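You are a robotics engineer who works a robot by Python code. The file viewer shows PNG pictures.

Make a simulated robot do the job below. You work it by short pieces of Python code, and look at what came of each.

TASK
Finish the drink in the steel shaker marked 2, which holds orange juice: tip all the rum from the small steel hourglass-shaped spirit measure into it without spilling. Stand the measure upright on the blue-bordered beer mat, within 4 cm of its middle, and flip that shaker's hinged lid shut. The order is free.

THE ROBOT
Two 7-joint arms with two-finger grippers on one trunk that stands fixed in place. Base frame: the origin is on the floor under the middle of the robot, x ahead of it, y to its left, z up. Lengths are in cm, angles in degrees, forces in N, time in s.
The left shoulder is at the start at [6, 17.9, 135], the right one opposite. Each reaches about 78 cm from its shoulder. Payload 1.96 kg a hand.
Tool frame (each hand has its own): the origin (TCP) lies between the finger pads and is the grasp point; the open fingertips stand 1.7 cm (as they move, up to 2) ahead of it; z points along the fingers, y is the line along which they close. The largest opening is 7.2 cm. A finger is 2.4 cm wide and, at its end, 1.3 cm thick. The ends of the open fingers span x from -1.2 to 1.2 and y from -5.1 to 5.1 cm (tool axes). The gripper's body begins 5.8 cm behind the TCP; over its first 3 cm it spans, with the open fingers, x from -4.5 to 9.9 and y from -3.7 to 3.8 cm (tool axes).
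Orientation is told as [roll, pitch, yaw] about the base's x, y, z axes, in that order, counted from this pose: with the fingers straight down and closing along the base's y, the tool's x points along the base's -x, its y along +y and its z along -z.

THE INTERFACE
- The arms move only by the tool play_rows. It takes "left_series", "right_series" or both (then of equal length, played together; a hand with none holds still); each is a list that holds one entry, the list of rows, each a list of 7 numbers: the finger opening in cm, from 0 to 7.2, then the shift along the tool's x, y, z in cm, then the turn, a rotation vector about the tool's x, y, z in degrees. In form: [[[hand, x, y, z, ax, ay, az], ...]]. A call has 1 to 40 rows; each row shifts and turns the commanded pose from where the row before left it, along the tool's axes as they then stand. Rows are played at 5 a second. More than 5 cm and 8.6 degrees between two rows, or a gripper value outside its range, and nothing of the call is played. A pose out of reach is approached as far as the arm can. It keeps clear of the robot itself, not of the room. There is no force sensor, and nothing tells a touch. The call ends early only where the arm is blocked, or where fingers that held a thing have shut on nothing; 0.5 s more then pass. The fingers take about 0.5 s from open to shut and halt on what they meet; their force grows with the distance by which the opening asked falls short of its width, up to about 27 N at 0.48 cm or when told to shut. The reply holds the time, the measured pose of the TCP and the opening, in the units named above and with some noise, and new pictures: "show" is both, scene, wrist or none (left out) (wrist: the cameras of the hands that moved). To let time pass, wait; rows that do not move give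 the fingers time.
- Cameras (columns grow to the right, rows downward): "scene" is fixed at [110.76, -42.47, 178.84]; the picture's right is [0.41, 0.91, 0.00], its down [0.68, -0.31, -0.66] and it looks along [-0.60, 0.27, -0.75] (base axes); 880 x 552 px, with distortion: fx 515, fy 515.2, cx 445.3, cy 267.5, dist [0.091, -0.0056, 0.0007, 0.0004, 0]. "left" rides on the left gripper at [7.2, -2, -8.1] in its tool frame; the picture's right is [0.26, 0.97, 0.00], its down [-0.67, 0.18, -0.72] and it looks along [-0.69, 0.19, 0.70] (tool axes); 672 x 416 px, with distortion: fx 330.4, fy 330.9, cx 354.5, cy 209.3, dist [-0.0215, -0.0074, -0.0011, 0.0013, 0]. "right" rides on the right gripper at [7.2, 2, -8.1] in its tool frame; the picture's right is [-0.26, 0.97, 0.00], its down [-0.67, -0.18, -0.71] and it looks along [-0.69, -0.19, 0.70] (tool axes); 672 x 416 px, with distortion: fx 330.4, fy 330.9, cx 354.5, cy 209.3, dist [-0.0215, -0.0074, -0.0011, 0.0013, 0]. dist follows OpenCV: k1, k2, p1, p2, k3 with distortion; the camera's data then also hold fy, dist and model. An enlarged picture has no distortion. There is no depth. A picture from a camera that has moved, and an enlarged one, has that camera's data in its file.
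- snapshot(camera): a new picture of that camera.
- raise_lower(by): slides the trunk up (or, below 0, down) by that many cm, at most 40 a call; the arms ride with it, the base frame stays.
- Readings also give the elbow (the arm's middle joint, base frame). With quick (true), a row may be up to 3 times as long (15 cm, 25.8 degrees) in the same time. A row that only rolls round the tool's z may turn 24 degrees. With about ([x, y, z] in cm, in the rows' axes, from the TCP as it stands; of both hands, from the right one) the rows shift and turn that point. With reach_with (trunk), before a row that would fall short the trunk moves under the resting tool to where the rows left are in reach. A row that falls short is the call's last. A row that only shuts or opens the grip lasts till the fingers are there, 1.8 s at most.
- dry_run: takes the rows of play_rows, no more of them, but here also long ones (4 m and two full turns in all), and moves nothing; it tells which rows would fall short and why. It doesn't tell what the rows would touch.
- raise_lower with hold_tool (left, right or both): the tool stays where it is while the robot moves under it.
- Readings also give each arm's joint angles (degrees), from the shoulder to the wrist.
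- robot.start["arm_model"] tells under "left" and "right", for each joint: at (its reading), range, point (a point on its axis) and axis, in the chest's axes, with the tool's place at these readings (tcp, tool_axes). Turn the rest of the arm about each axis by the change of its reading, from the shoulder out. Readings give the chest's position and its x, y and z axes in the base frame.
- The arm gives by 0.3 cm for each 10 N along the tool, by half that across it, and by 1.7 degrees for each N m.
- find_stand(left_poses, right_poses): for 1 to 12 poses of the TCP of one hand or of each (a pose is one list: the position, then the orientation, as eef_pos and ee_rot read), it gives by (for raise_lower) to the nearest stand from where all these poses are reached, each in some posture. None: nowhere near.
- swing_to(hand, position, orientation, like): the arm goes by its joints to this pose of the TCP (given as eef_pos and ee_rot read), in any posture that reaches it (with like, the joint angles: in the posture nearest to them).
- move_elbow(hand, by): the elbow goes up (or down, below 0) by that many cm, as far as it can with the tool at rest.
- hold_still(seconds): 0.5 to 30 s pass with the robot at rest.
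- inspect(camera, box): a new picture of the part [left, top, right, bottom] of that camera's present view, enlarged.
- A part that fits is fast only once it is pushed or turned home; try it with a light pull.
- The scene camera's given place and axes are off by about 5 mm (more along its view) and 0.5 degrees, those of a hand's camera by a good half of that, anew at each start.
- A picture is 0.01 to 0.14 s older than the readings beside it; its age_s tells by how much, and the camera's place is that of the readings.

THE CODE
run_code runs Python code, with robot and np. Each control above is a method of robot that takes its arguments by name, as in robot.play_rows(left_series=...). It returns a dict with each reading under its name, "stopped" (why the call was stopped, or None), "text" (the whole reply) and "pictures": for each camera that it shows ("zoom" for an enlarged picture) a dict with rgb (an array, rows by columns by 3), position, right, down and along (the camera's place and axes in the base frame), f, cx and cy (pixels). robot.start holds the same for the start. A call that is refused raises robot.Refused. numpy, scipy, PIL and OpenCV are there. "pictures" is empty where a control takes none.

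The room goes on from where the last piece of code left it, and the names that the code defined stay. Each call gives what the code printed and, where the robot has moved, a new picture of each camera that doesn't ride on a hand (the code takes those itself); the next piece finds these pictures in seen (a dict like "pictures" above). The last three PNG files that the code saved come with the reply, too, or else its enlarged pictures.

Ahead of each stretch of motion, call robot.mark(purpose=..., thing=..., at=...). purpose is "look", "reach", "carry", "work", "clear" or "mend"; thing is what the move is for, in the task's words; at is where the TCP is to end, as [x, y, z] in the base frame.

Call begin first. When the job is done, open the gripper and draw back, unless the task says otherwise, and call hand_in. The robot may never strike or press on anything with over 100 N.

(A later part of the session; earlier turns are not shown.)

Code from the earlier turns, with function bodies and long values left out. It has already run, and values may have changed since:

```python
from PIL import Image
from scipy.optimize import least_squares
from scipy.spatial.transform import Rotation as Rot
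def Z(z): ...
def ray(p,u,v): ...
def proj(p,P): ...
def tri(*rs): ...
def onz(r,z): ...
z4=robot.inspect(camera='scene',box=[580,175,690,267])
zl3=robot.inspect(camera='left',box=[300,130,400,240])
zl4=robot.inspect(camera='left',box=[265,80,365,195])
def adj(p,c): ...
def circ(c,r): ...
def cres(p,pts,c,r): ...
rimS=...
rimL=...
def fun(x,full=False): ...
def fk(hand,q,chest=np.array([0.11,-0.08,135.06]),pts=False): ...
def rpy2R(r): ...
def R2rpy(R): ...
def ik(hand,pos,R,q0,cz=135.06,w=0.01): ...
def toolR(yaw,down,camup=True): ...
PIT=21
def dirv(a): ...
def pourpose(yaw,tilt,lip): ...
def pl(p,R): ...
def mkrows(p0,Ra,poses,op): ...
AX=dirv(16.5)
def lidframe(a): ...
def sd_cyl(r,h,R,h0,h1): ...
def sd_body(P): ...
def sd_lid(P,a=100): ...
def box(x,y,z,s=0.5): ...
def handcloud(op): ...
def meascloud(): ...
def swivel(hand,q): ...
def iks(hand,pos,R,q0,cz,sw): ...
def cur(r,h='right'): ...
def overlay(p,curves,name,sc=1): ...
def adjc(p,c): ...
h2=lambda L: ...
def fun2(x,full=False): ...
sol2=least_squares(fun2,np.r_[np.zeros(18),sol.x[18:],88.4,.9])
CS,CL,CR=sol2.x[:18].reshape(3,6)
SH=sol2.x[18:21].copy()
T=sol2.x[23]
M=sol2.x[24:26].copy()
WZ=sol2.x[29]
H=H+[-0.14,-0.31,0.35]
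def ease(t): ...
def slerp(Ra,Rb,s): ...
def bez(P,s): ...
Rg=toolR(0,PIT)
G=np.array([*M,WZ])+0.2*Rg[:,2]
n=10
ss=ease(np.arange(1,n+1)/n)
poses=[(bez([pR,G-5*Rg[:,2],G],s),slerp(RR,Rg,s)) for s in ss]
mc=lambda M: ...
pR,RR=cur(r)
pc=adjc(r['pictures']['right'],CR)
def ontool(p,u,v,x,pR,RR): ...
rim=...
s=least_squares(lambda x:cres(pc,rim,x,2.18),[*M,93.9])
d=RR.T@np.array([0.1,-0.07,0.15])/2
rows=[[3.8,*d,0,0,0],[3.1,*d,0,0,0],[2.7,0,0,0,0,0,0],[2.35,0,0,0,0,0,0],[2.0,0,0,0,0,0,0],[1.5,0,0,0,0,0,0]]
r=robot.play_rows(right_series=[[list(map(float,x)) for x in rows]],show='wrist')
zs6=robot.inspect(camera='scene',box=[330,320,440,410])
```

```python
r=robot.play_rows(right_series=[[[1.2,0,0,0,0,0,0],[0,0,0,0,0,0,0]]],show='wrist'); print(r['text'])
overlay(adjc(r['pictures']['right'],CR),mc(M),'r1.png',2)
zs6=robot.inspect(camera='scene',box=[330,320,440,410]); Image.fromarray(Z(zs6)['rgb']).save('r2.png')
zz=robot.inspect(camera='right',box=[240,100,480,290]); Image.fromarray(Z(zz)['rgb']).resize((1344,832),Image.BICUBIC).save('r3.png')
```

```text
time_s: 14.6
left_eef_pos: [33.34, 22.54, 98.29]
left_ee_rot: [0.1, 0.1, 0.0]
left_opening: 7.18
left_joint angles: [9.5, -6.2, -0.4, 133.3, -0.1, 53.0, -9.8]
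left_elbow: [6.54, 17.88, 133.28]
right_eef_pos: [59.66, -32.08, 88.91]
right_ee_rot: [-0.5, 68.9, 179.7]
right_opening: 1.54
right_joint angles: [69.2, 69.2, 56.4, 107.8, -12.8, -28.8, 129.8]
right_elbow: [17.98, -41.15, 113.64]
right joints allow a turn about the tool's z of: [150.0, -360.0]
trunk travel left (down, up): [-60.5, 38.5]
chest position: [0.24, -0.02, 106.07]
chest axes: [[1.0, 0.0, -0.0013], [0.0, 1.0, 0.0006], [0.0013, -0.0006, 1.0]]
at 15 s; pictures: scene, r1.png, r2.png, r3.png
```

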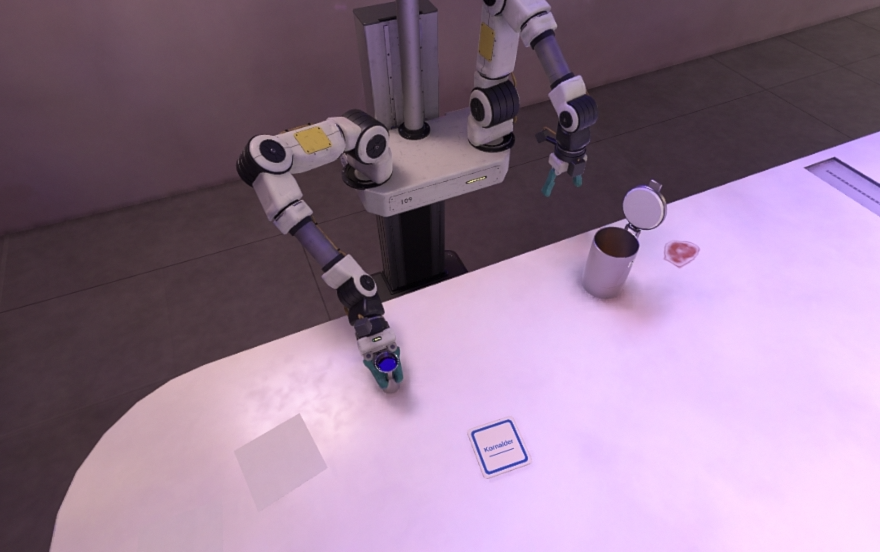

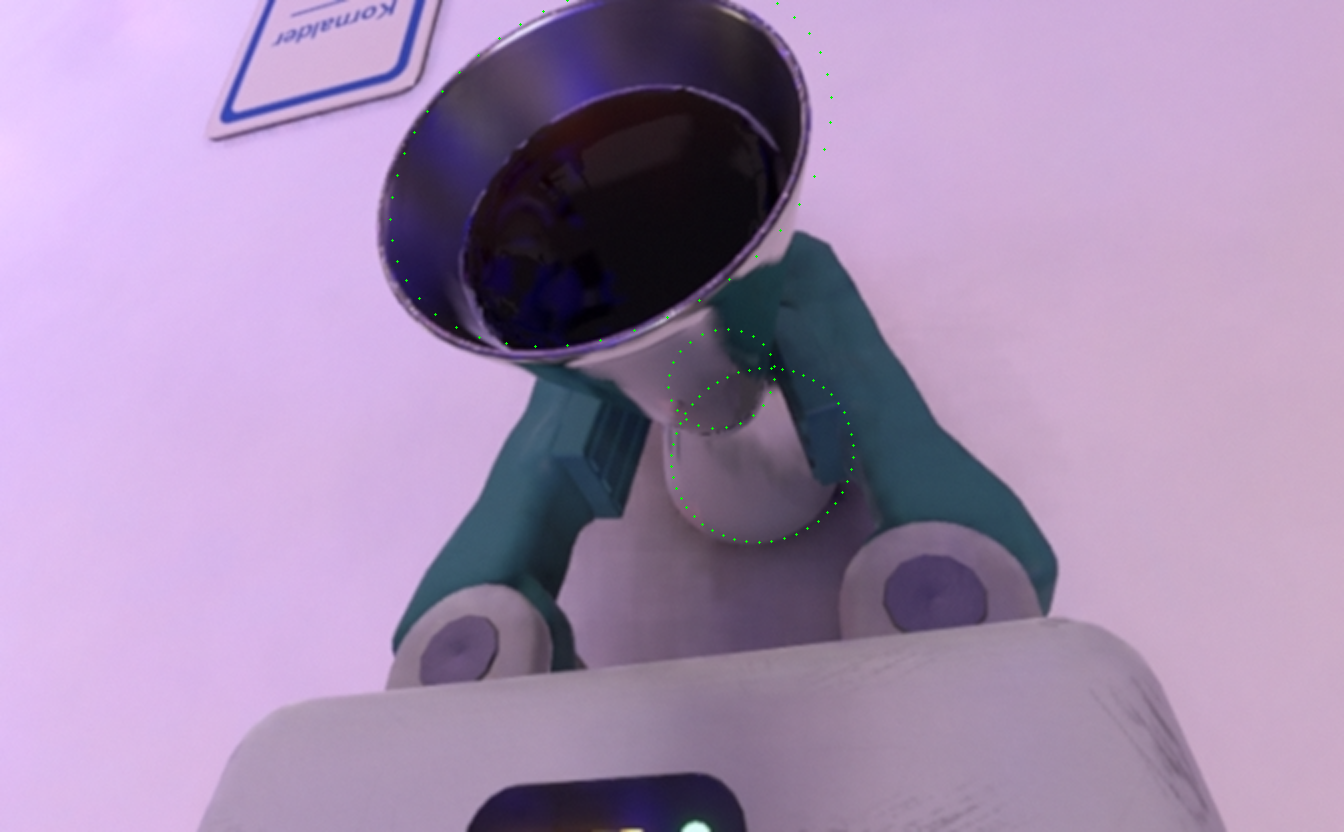

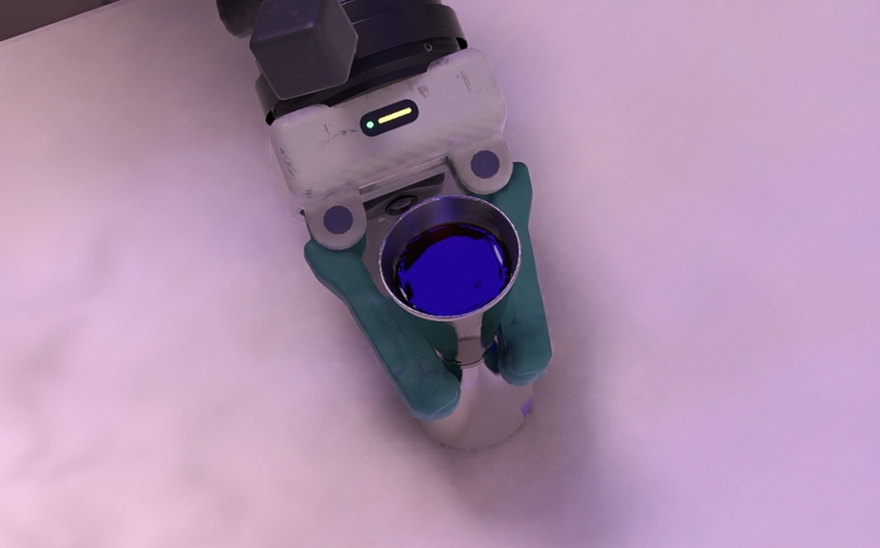

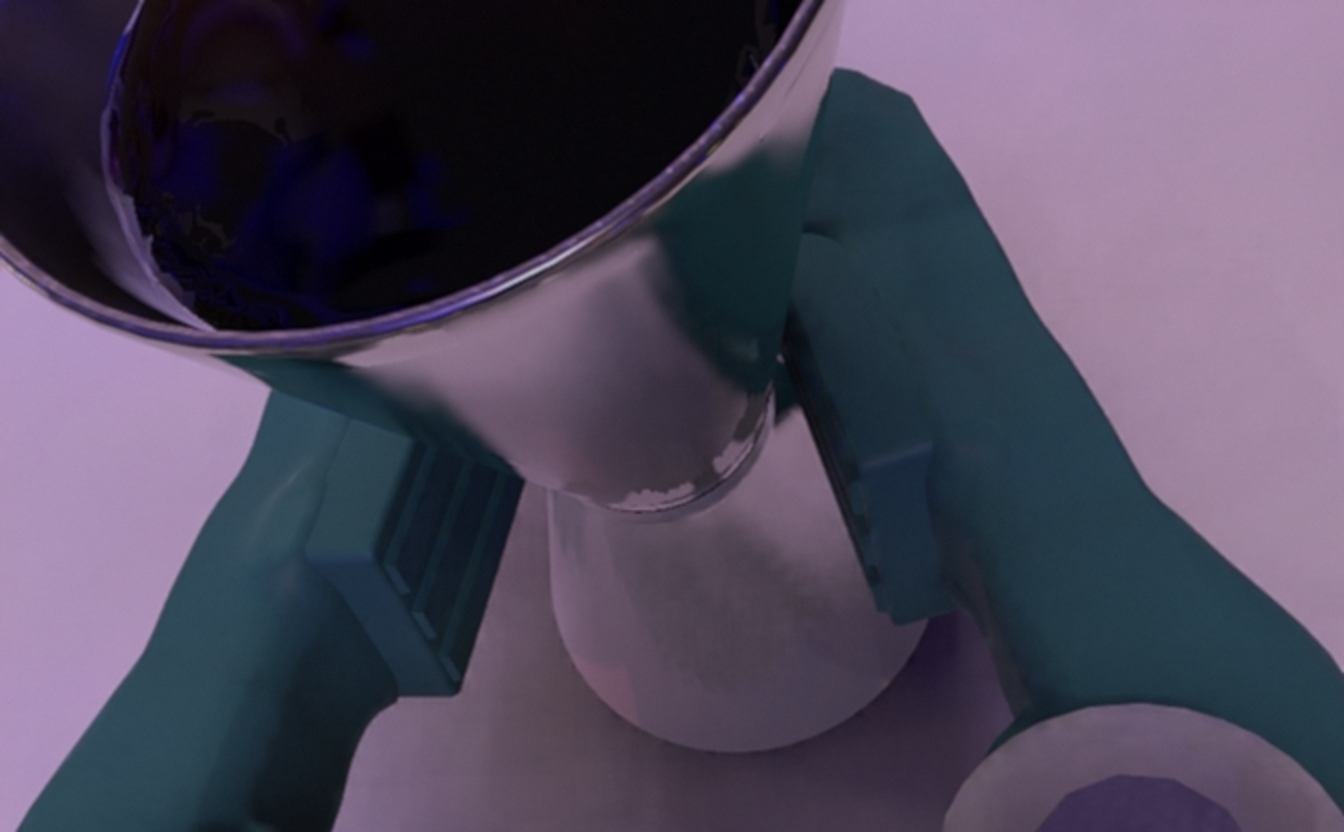

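```python
pR,RR=cur(r); pc=adjc(r['pictures']['right'],CR); pG,RG=pR.copy(),RR.copy()
rim=h2([(378,225),(395,155),(445,85),(520,24),(760,16),(800,60),(812,115),(797,190),(750,255),(680,311),(600,349),(530,362),(455,345),(398,293)])
s=least_squares(lambda x:cres(pc,rim,x,2.18),[*M,93.9]); print(s.x,s.fun,RR.T@(s.x-pR))
RIMT=RR.T@(s.x-pR)
PIT=21.0
def pourpose(yaw,tilt,lip):
    Rt=Rot.from_rotvec(-dirv(yaw)*np.radians(tilt)).as_matrix()
    R=Rt@toolR(yaw,PIT)
    return lip-Rt@dirv(yaw+90)*2.18-R@RIMT, R
Fc,_=handcloud(2.2)
Bc=np.vstack([box((-4.5,3.5),(-3.9,3.9),(-9,-5.8)),box((3.5,10.2),(-.6,4.2),(-10,-6)),box((-4.6,4.6),(-4.6,4.6),(-22,-9),1.2)])
Mt=(meascloud()-[0,0,5.15])@toolR(0,PIT)+RIMT
def clear(p,R): 
    Cs=[p+C@R.T for C in (Fc,Bc,Mt)]
    return np.array([sd_body(C).min() for C in Cs]),np.array([sd_lid(C).min() for C in Cs])
from scipy.interpolate import PchipInterpolator as PI
hf=PI([0,15,25,35,45,55,65,75,90,105,115],[10.4,9.9,9.0,7.5,6.1,5.0,4.1,3.5,3.1,3.3,3.8]); yf=PI([0,30,60,90,115],[42,46,52,56,57])
def pp(t):
    y=float(yf(t)); return pourpose(y,t,SH-1.6*dirv(y+90)+[0,0,float(hf(t))])
for t in range(0,116,8): print(t,pp(t)[0],*clear(*pp(t)))
pE,RE=pp(0)
n=36; ss=ease(np.arange(1,n+1)/n)
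ctrl=[pR,pR+[0,0,12],np.array([58.5,-12,pE[2]+1.5]),pE]
u=np.linspace(0,1,400); Cv=np.array([bez(ctrl,x) for x in u]); L=np.r_[0,np.cumsum(np.linalg.norm(np.diff(Cv,axis=0),axis=1))]
carry=[]
for s_ in ss:
    p=bez(ctrl,np.interp(s_*L[-1],L,u)); carry.append((p,slerp(RR,RE,np.clip((p[1]-pR[1])/(pE[1]-pR[1]),0,1))))
for p,R in carry[::3]+carry[-1:]: print(p,*clear(p,R))
rowsC=mkrows(pR,RR,carry,0)
print(robot.dry_run(right_series=[mkrows(pR,RR,carry[1::2]+[pp(t) for t in range(10,116,15)],0)])['text'])
```

```text
[ 59.44 -31.94  93.84] [-0.01  0.   -0.01  0.04 -0.02 -0.01 -0.01  0.02 -0.   -0.01  0.01  0.04
  0.   -0.04] [ 4.53 -0.15 -1.98]
0 [ 57.83  19.   104.59] [3.63 3.95 1.55] [5.66 8.   6.23]
8 [ 58.33  18.55 104.78] [3.5  3.72 1.49] [6.17 7.98 7.33]
16 [ 58.81  18.18 104.86] [3.29 3.56 1.4 ] [6.61 7.93 7.32]
24 [ 59.26  17.88 104.67] [2.86 3.42 1.33] [6.97 7.85 7.16]
32 [ 59.67  17.66 104.14] [2.22 3.28 1.88] [7.23 7.73 6.91]
40 [ 60.05  17.54 103.61] [1.9  3.03 2.59] [7.49 6.68 6.63]
48 [ 60.39  17.52 103.29] [1.75 2.72 3.07] [7.76 5.59 6.36]
56 [ 60.64  17.57 103.19] [1.82 2.41 3.44] [8.01 4.74 6.11]
64 [ 60.78  17.67 103.23] [1.75 2.08 3.44] [8.22 4.03 5.87]
72 [ 60.84  17.82 103.45] [1.8  1.8  3.42] [8.36 3.43 5.65]
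80 [ 60.79  18.02 103.87] [1.75 1.63 3.3 ] [8.41 2.94 5.44]
88 [ 60.64  18.24 104.39] [1.86 1.53 3.1 ] [8.41 2.55 5.22]
96 [ 60.37  18.49 105.09] [2.18 1.52 3.13] [8.34 2.32 5.02]
104 [ 60.03  18.76 105.85] [2.61 1.61 3.27] [8.07 2.14 4.81]
112 [ 59.6   19.07 106.74] [3.2  1.91 3.6 ] [7.55 1.89 4.6 ]
[ 59.66 -32.08  89.02] [45.37 44.64 47.01] [54.84 53.27 56.49]
[ 59.65 -31.93  90.65] [45.24 44.51 46.86] [54.46 53.04 56.17]
[ 59.59 -30.73  93.9 ] [44.12 43.47 45.66] [53.   51.92 54.76]
[ 59.41 -27.27  97.6 ] [40.96 40.6  42.35] [49.6  48.83 51.29]
[ 59.15 -21.68 100.61] [36.01 35.93 36.85] [44.43 43.97 45.91]
[ 58.86 -14.8  102.68] [29.45 29.98 29.99] [38.19 38.08 39.19]
[ 58.58  -7.36 103.94] [22.09 23.67 22.62] [31.23 31.42 31.81]
[ 58.34  -0.02 104.59] [14.98 17.55 15.39] [24.01 24.86 24.61]
[ 58.14   6.67 104.82] [ 8.78 12.11  8.88] [17.51 18.89 18.09]
[ 57.99  12.23 104.81] [4.58 7.86 3.72] [12.16 13.95 12.71]
[ 57.89  16.29 104.7 ] [3.75 5.22 1.67] [ 8.26 10.37  8.82]
[ 57.84  18.56 104.61] [3.65 4.12 1.57] [6.08 8.38 6.65]
[ 57.83  19.   104.59] [3.63 3.95 1.55] [5.66 8.   6.23]
every row is in reach
at 15 s; pictures: scene
```

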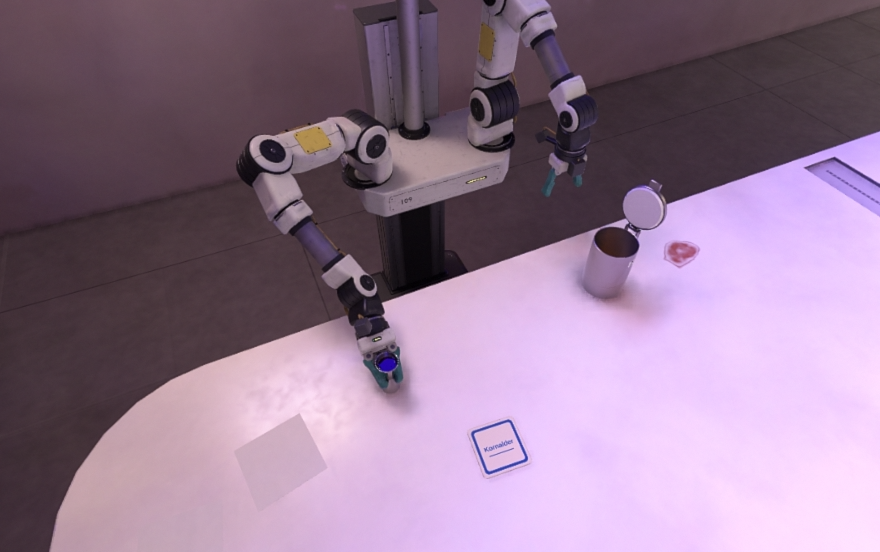

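```python
robot.mark(purpose='carry',thing='spirit measure',at=pE.tolist())
r=robot.play_rows(right_series=[rowsC],show='wrist'); print(pE,R2rpy(RE),r['stopped'],r['text'])
shc=lambda:[circ(SH,4.66)[::10],circ([*SH[:2],T],4.6)[::15],H+np.outer(np.linspace(-1.7,1.7,8),AX)]
overlay(adjc(r['pictures']['right'],CR),shc(),'r1.png',2)
zs7=robot.inspect(camera='scene',box=[530,160,720,310]); Image.fromarray(Z(zs7)['rgb']).save('r2.png')
```

```text
[ 57.83  19.   104.59] [   0.   69. -138.] None time_s: 22.8
left_eef_pos: [33.44, 22.56, 98.25]
left_ee_rot: [0.0, 0.1, 0.0]
left_opening: 7.18
left_joint angles: [9.5, -6.3, -0.4, 133.3, -0.1, 53.0, -9.8]
left_elbow: [6.54, 17.88, 133.28]
right_eef_pos: [57.94, 19.12, 104.44]
right_ee_rot: [0.7, 68.7, -137.7]
right_opening: 1.54
right_joint angles: [1.3, 45.5, 48.8, 89.2, 32.0, -15.1, 116.8]
right_elbow: [27.21, -15.69, 123.37]
right joints allow a turn about the tool's z of: [150.0, -360.0]
trunk travel left (down, up): [-60.5, 38.5]
chest position: [0.15, -0.02, 105.9]
chest axes: [[1.0, 0.0, -0.0017], [0.0, 1.0, -0.0006], [0.0017, 0.0006, 1.0]]
at 23 s; pictures: scene, r1.png, r2.png
```

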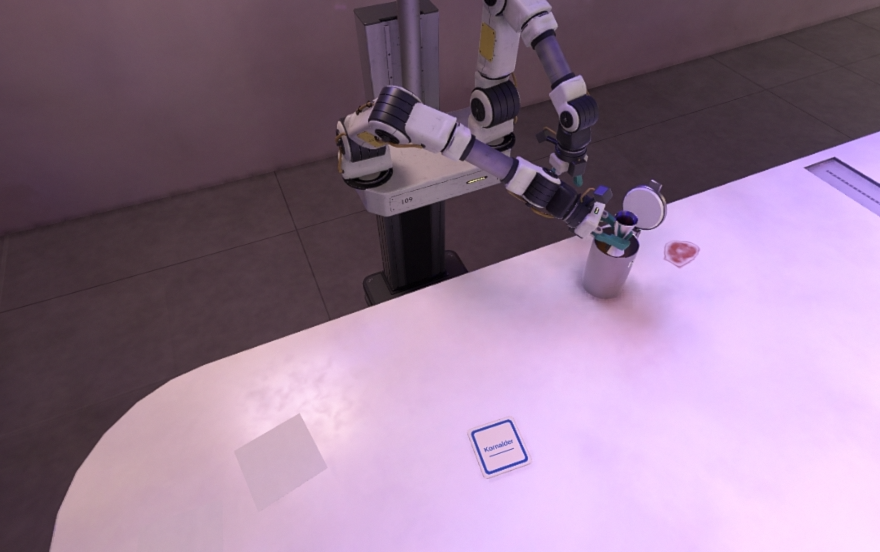

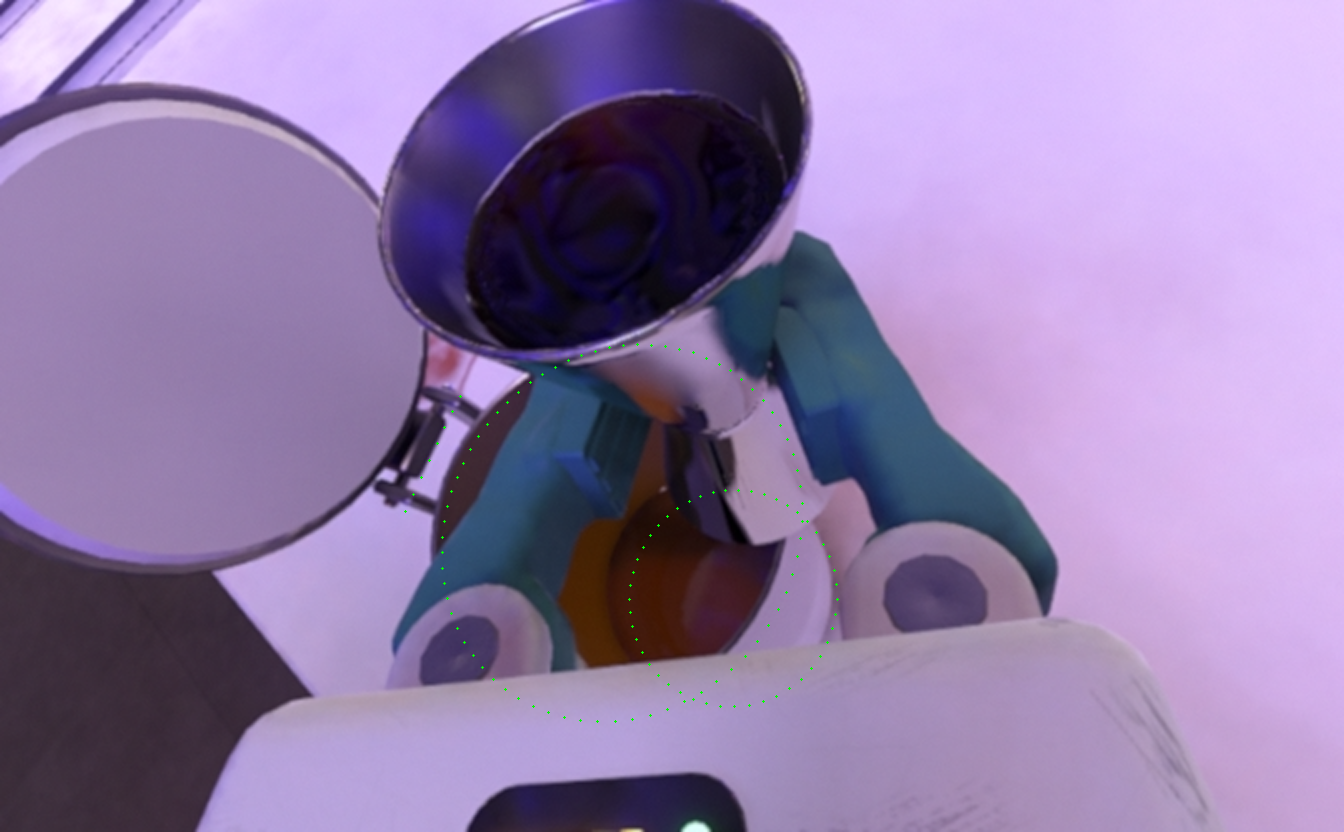

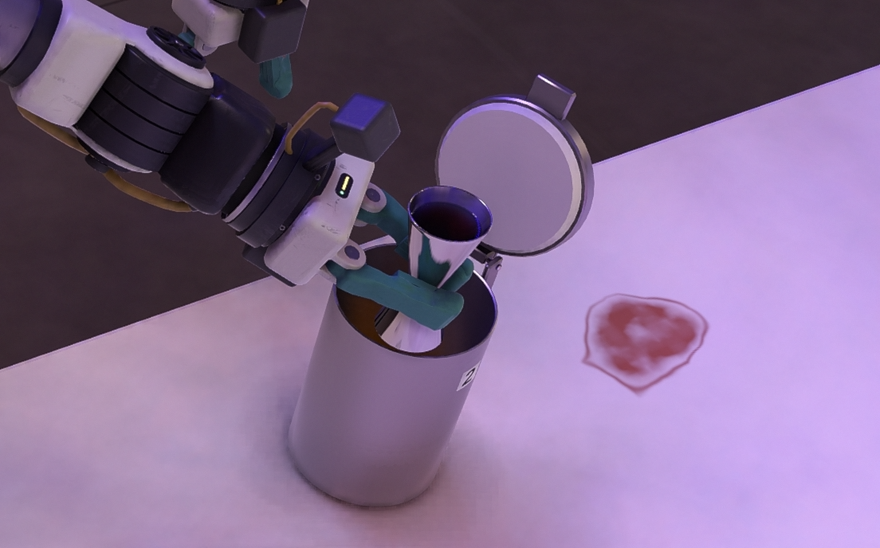

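```python
pR,RR=cur(r); pcE=adjc(r['pictures']['right'],CR)
rimR=h2([(527,374),(490,403),(458,450),(438,500),(431,550),(783,545),(770,590),(750,625),(727,651)])
def f3(x): return np.r_[cres(pcE,rimR,x,4.66)/0.05,cres(adjc(Z(z4),CS),rimS,x,4.66)/0.15,cres(adjc(Z(zl4),CL),rimL,x,4.66)/0.15]
s=least_squares(f3,SH); print(s.x,SH,s.fun[:9]*.05)
print('pin-x',tri(ray(pcE,388/2,500/2),ray(adjc(Z(z4),CS),392,300),ray(adjc(Z(zl3),CL),336,99)))
print('pin+x',tri(ray(pcE,436/2,388/2),ray(adjc(Z(z4),CS),472,346)))
SH=s.x.copy()
rate=np.array([2,4.5,6,6,6,6,6,6,6,6,6.5,7,7.5,7.5,7.5,7,6,4,2.5]); ts=np.cumsum(rate); print(ts)
pour=[pp(t) for t in ts]
off=pR-pp(0)[0]
pour=[(p+off*max(0,1-(i+1)/4),R) for i,(p,R) in enumerate(pour)]
for t,(p,R) in zip(ts,pour): print(t,p,*clear(p,R))
rowsP=mkrows(pR,RR,pour+[pour[-1]]*6,0)
print(max(np.linalg.norm(x[4:]) for x in rowsP))
print(robot.dry_run(right_series=[rowsP])['text'])
```

```text
[54.98 22.05 99.16] [55.04 21.77 99.12] [ 0.02  0.08  0.02  0.03  0.05 -0.07 -0.04 -0.04 -0.06]
pin-x (array([51.99, 26.61, 99.6 ]), [0.34, 0.26, 0.09])
pin+x (array([55.03, 27.93, 99.44]), [0.29, 0.29])
[  2.    6.5  12.5  18.5  24.5  30.5  36.5  42.5  48.5  54.5  61.   68.
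  75.5  83.   90.5  97.5 103.5 107.5 110. ]
2.0 [ 58.03  19.04 104.56] [3.48 3.79 1.41] [5.66 7.87 6.37]
6.5 [ 58.26  18.84 104.71] [3.44 3.7  1.42] [5.89 7.8  6.94]
12.5 [ 58.59  18.58 104.82] [3.33 3.59 1.39] [6.19 7.72 7.14]
18.5 [ 58.9   18.36 104.88] [3.19 3.51 1.34] [6.46 7.63 7.  ]
24.5 [ 59.23  18.14 104.69] [2.83 3.41 1.35] [6.71 7.57 6.87]
30.5 [ 59.54  17.97 104.3 ] [2.34 3.32 1.74] [6.91 7.48 6.68]
36.5 [ 59.84  17.86 103.86] [2.01 3.15 2.31] [7.09 6.99 6.48]
42.5 [ 60.11  17.81 103.52] [1.85 2.92 2.75] [7.29 6.05 6.27]
48.5 [ 60.35  17.81 103.32] [1.75 2.7  3.1 ] [7.5  5.26 6.07]
54.5 [ 60.54  17.84 103.24] [1.8  2.48 3.37] [7.69 4.61 5.88]
61.0 [ 60.69  17.91 103.23] [1.79 2.19 3.47] [7.88 4.01 5.69]
68.0 [ 60.77  18.02 103.36] [1.75 1.93 3.41] [8.03 3.44 5.49]
75.5 [ 60.78  18.19 103.66] [1.76 1.72 3.45] [8.12 2.93 5.28]
83.0 [ 60.69  18.39 104.08] [1.77 1.58 3.2 ] [8.14 2.51 5.08]
90.5 [ 60.51  18.6  104.63] [1.94 1.53 3.09] [8.13 2.18 4.89]
97.5 [ 60.26  18.82 105.27] [2.26 1.52 3.15] [8.04 2.02 4.71]
103.5 [ 60.    19.03 105.84] [2.59 1.6  3.26] [7.83 1.88 4.55]
107.5 [ 59.8   19.18 106.24] [2.83 1.69 3.37] [7.56 1.74 4.44]
110.0 [ 59.67  19.27 106.53] [3.03 1.8  3.49] [7.4  1.67 4.38]
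7.587482883270171
every row is in reach
at 23 s; pictures: scene
```

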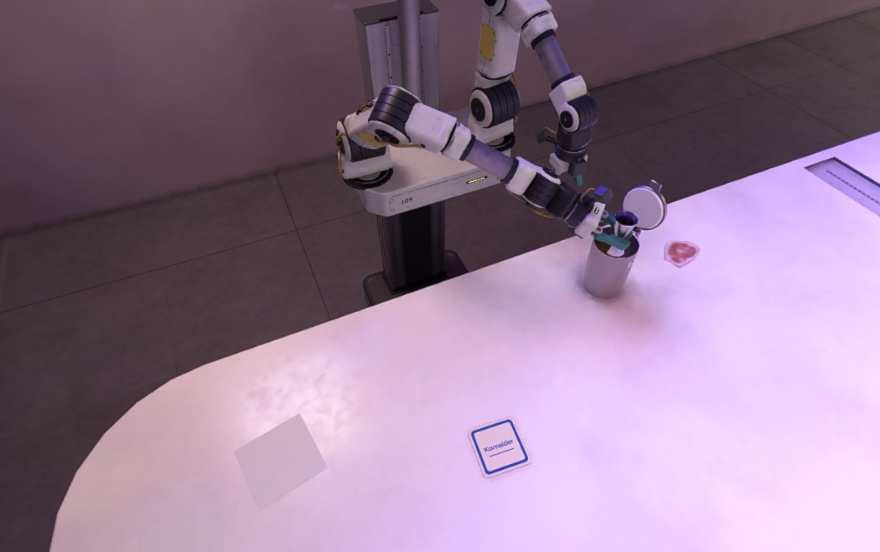

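```python
robot.mark(purpose='work',thing='rum from the spirit measure into shaker 2',at=pour[-1][0].tolist())
r=robot.play_rows(right_series=[rowsP],show='wrist'); print(pour[-1][0],R2rpy(pour[-1][1]),r['stopped'],r['text'])
overlay(adjc(r['pictures']['right'],CR),shc(),'r1.png',2)
zs7=robot.inspect(camera='scene',box=[530,160,720,310]); Image.fromarray(Z(zs7)['rgb']).save('r2.png')
Image.fromarray(robot.snapshot(camera='left')['pictures']['left']['rgb']).save('r3.png')
```

```text
[ 59.67  19.27 106.53] [ 97.43 -18.62 -55.28] None time_s: 28.2
left_eef_pos: [33.44, 22.58, 98.25]
left_ee_rot: [0.0, 0.1, 0.0]
left_opening: 7.18
left_joint angles: [9.5, -6.4, -0.4, 133.2, -0.1, 53.2, -9.8]
left_elbow: [6.46, 17.98, 133.31]
right_eef_pos: [59.75, 19.3, 106.42]
right_ee_rot: [97.6, -18.5, -55.4]
right_opening: 1.54
right_joint angles: [-19.9, 45.6, 18.7, 89.0, -7.1, -49.5, 63.2]
right_elbow: [25.96, -9.38, 122.41]
right joints allow a turn about the tool's z of: [220.0, -290.0]
trunk travel left (down, up): [-60.5, 38.5]
chest position: [0.22, 0.0, 105.91]
chest axes: [[1.0, 0.0, -0.0016], [0.0, 1.0, -0.0009], [0.0016, 0.0009, 1.0]]
at 28 s; pictures: scene, r1.png, r2.png, r3.png
```

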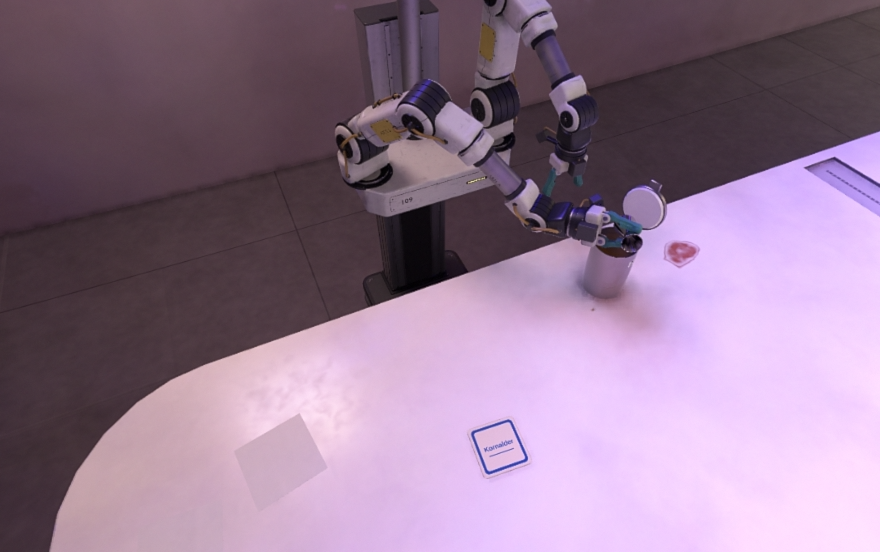

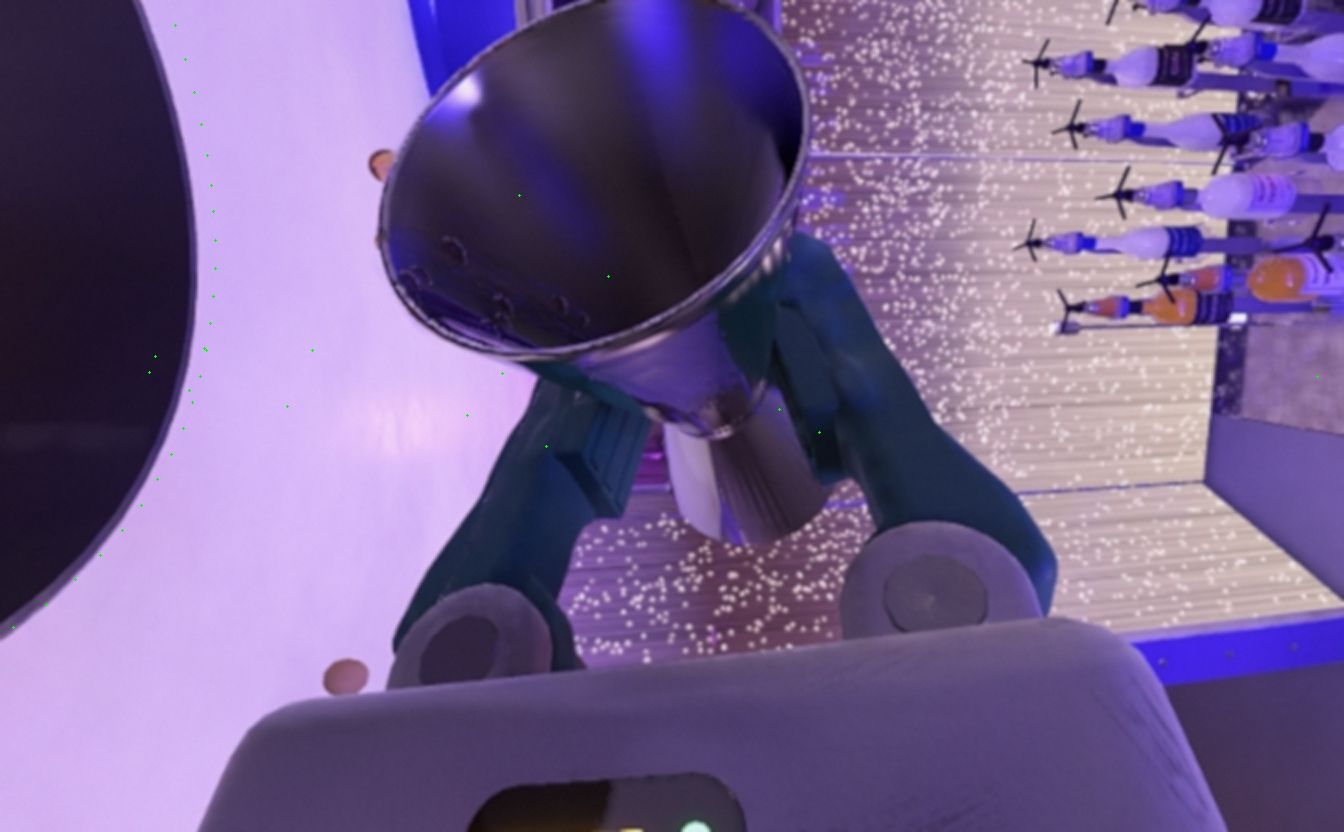

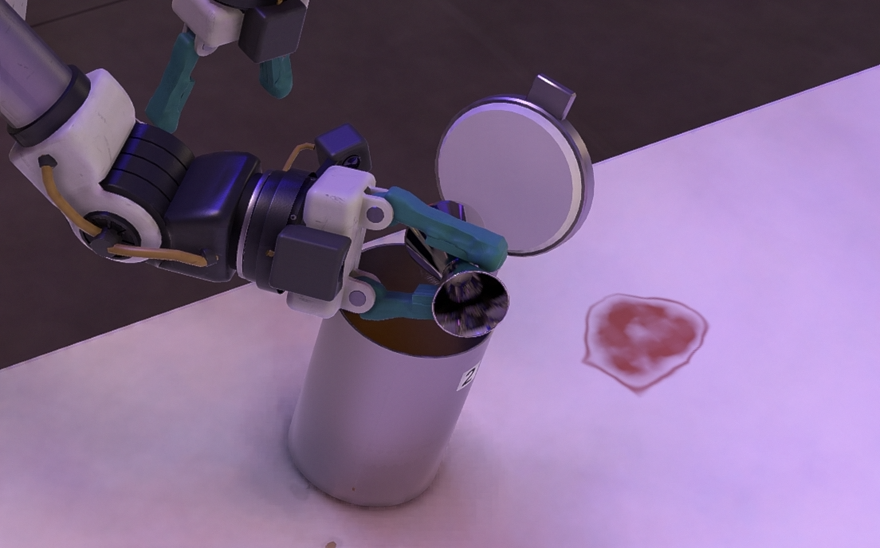

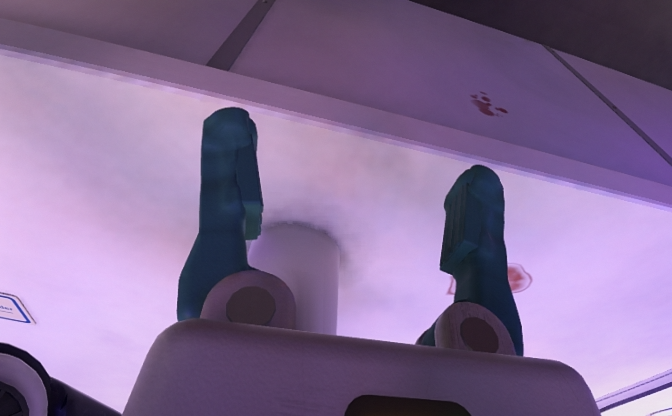

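```python
za=robot.inspect(camera='scene',box=[545,255,665,335]); Image.fromarray(Z(za)['rgb']).save('r1.png')
sn=robot.snapshot(camera='right'); print(sn['text']); Image.fromarray(sn['pictures']['right']['rgb']).resize((1344,832),Image.BICUBIC).save('r2.png')
zb=robot.inspect(camera='right',box=[150,0,430,200]); a=Z(zb)['rgb'].astype(float); a=(255*(a/255)**0.6).astype(np.uint8); Image.fromarray(a).resize((1344,832),Image.BICUBIC).save('r3.png')
pc=adjc(r['pictures']['right'],CR)
print(tri(ray(pc,345/2,677/2),ray(adjc(seen['scene'],CS),593,309)))
print(onz(ray(pc,345/2,677/2),T),onz(ray(pc,385/2,165/2),T),onz(ray(adjc(seen['scene'],CS),593,309),T))
```

```text
taken
(array([66.9 ,  9.49, 96.58]), [0.97, 0.97])
[94.11 -4.   85.14] [113.51  33.91  85.14] [60.34 15.74 85.14]
at 28 s; pictures: r1.png, r2.png, r3.png
```

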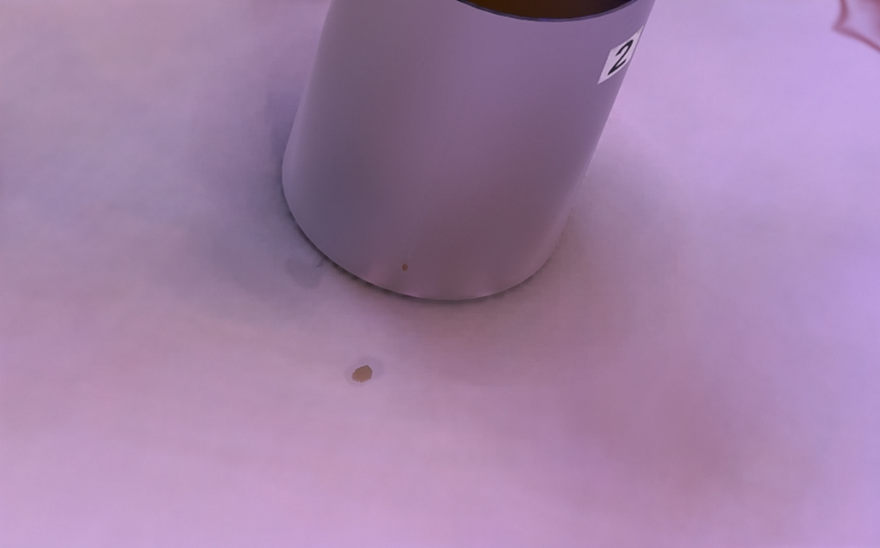

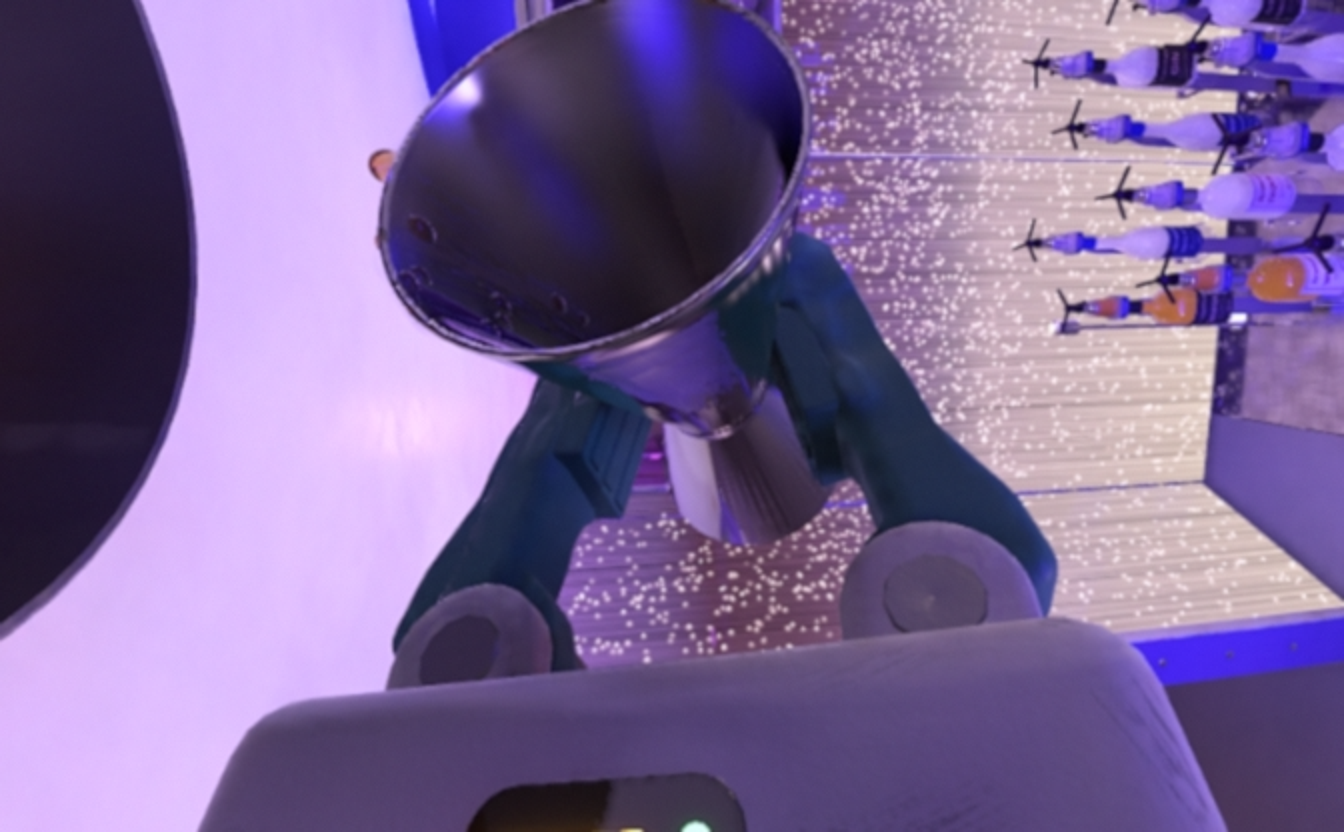

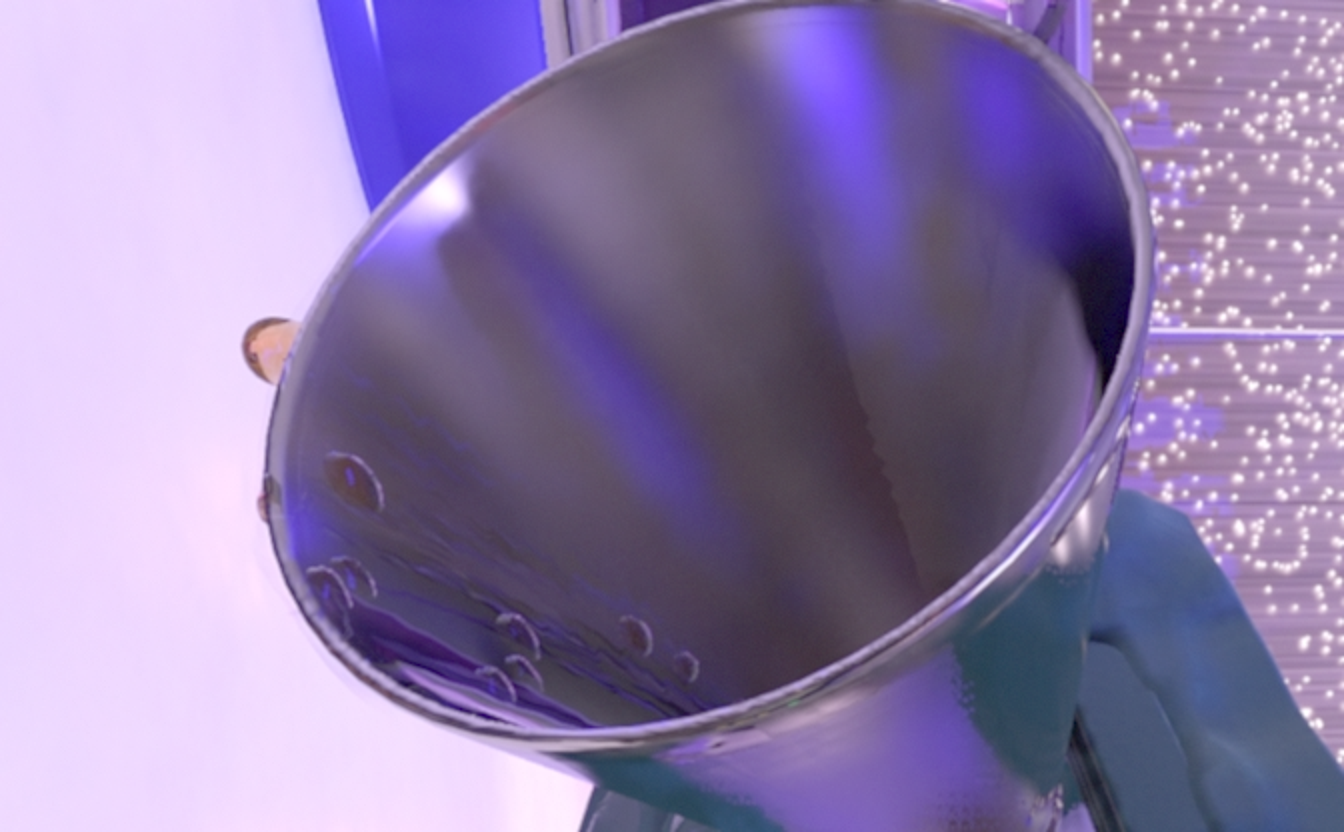

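```python
r=robot.hold_still(seconds=2.0)
zb=robot.inspect(camera='right',box=[150,0,430,200]); a=Z(zb)['rgb'].astype(float); a=(255*(a/255)**0.6).astype(np.uint8); Image.fromarray(a).save('r3.png')
pR,RR=cur(r); print(pR)
PE=np.array([79.1,-18.2,90.6]); REnd=toolR(-2,PIT)
n=38
tl=110-np.cumsum([3,6,8,8,8,8,8,8,8,8,8,8,7,6,4.5,2.5,1]+[0]*21); print(tl)
back=[]
k0=7
for i in range(n):
    t=max(0,tl[i])
    s_=float(ease(np.clip((i+1-k0)/(n-k0),0,1)))
    tb=max(t,55); pb=pp(tb)[0]+[0,0,0.5*min(1,(i+1)/6)]
    p=bez([pb,pb+[5,-8,2.5],PE+[-1,6,12],PE],s_)
    y=float(yf(t))*(1-s_)+(-2)*s_
    R=Rot.from_rotvec(-dirv(y)*np.radians(t)).as_matrix()@toolR(y,PIT)
    back.append((p,R)); 
    if i<20 or i>33: print(i,round(t),p,*clear(p,R))
rowsB=mkrows(pR,RR,back,0)
print(max(np.linalg.norm(x[4:]) for x in rowsB),max(np.linalg.norm(x[1:4]) for x in rowsB))
print(robot.dry_run(right_series=[mkrows(pR,RR,back+[(PE-[0,0,1.6],REnd)],0)])['text'])
```

```text
[ 59.75  19.3  106.42]
[107.  101.   93.   85.   77.   69.   61.   53.   45.   37.   29.   21.
  14.    8.    3.5   1.    0.    0.    0.    0.    0.    0.    0.    0.
   0.    0.    0.    0.    0.    0.    0.    0.    0.    0.    0.    0.
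   0.    0. ]
0 107 [ 59.83  19.16 106.27] [2.87 1.76 3.43] [7.61 1.77 4.47]
1 101 [ 60.12  18.94 105.77] [2.6  1.73 3.37] [7.98 1.97 4.65]
2 93 [ 60.43  18.67 105.1 ] [2.27 1.76 3.35] [8.12 2.14 4.87]
3 85 [ 60.65  18.44 104.54] [2.1  1.89 3.48] [8.14 2.47 5.08]
4 77 [ 60.77  18.23 104.16] [2.16 2.09 3.83] [8.11 2.91 5.31]
5 69 [ 60.77  18.04 103.89] [2.21 2.35 3.91] [8.02 3.45 5.54]
6 61 [ 60.69  17.91 103.73] [2.28 2.62 3.95] [7.86 4.09 5.77]
7 53 [ 60.6   17.78 103.75] [2.23 2.94 3.7 ] [7.73 4.94 6.08]
8 45 [ 60.71  17.6  103.81] [2.35 3.17 3.55] [7.8  6.07 6.57]
9 37 [ 60.91  17.27 103.9 ] [2.61 3.4  3.47] [8.08 7.54 7.28]
10 29 [ 61.2   16.81 104.01] [3.01 3.69 3.48] [8.58 8.84 8.25]
11 21 [ 61.58  16.18 104.13] [3.54 4.02 3.6 ] [9.31 9.86 9.47]
12 14 [ 62.07  15.38 104.26] [4.26 4.46 4.  ] [10.29 11.1  10.87]
13 8 [ 62.66  14.39 104.37] [5.16 5.1  4.7 ] [11.52 12.53 12.44]
14 4 [ 63.37  13.21 104.45] [6.27 5.94 5.74] [12.99 14.09 13.88]
15 1 [ 64.18  11.83 104.48] [7.55 7.   7.12] [14.65 15.38 15.29]
16 0 [ 65.1   10.25 104.45] [9.01 8.28 8.82] [16.48 16.84 17.04]
17 0 [ 66.11   8.49 104.34] [10.65  9.79 10.78] [18.5  18.52 19.05]
18 0 [ 67.2    6.57 104.15] [12.42 11.51 12.92] [20.55 20.36 21.25]
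19 0 [ 68.35   4.52 103.84] [14.28 13.4  15.22] [22.64 22.27 23.61]
34 0 [ 79.01 -17.76  91.41] [35.59 30.18 39.37] [45.19 39.23 48.19]
35 0 [ 79.07 -18.01  90.97] [35.8  30.22 39.61] [45.48 39.32 48.48]
36 0 [ 79.09 -18.15  90.69] [35.92 30.24 39.74] [45.65 39.37 48.65]
37 0 [ 79.1 -18.2  90.6] [35.96 30.24 39.79] [45.7  39.38 48.7 ]
8.329818576416375 2.581526563169329
every row is in reach
at 30 s; pictures: scene, r3.png
```

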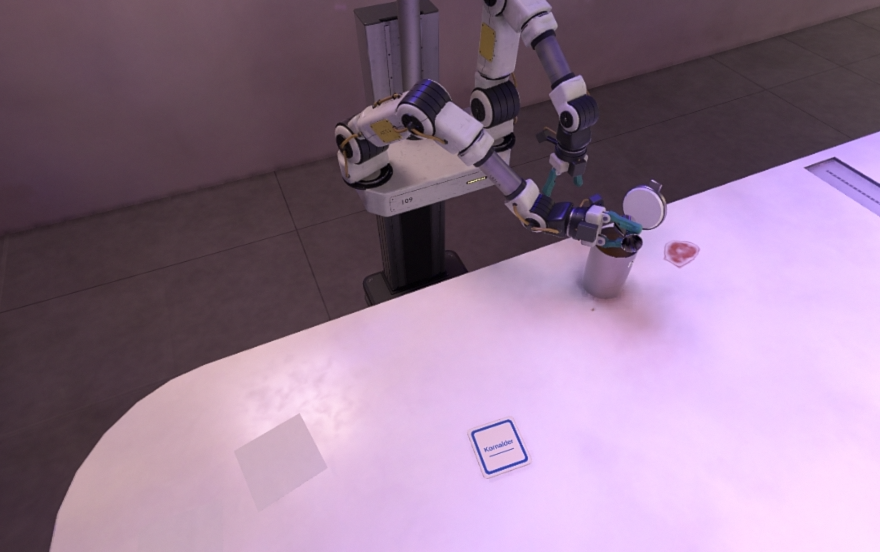

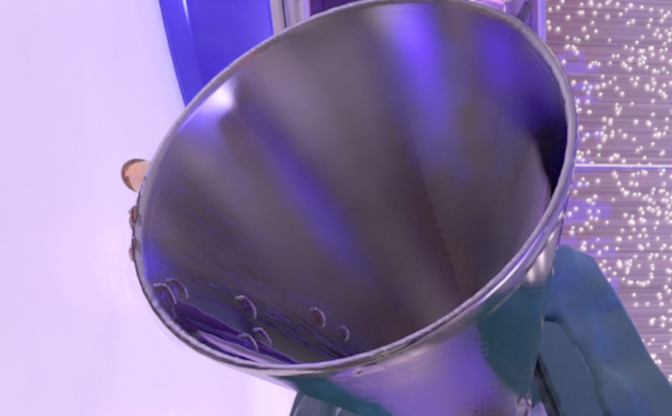

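```python
robot.mark(purpose='carry',thing='spirit measure onto the blue-bordered beer mat',at=[79.1,-18.2,89.2])
r=robot.play_rows(right_series=[rowsB],show='wrist'); print(r['stopped'],r['text'])
pc=adjc(r['pictures']['right'],CR)
corn=np.array([[75.14,-13.18,85.35],[84.17,-14.08,85.35],[83.22,-23.18,85.35],[74.19,-22.28,85.35]])
overlay(pc,[np.linspace(corn[i],corn[(i+1)%4],15) for i in range(4)],'r1.png',2)
zs8=robot.inspect(camera='scene',box=[440,385,560,490]); Image.fromarray(Z(zs8)['rgb']).save('r2.png')
```

```text
None time_s: 38.5
left_eef_pos: [33.29, 22.56, 98.24]
left_ee_rot: [0.0, 0.1, 0.0]
left_opening: 7.18
left_joint angles: [9.5, -6.6, -0.4, 133.3, -0.1, 53.2, -9.9]
left_elbow: [6.2, 17.84, 133.23]
right_eef_pos: [79.11, -18.29, 90.8]
right_ee_rot: [-0.3, 68.9, 178.3]
right_opening: 1.49
right_joint angles: [13.6, 76.0, 31.7, 48.6, 31.8, -14.6, 119.1]
right_elbow: [32.76, -22.28, 109.44]
right joints allow a turn about the tool's z of: [140.0, -360.0]
trunk travel left (down, up): [-60.5, 38.5]
chest position: [0.25, 0.01, 105.85]
chest axes: [[1.0, 0.0, -0.0022], [0.0, 1.0, 0.0], [0.0022, 0.0, 1.0]]
at 38 s; pictures: scene, r1.png, r2.png
```

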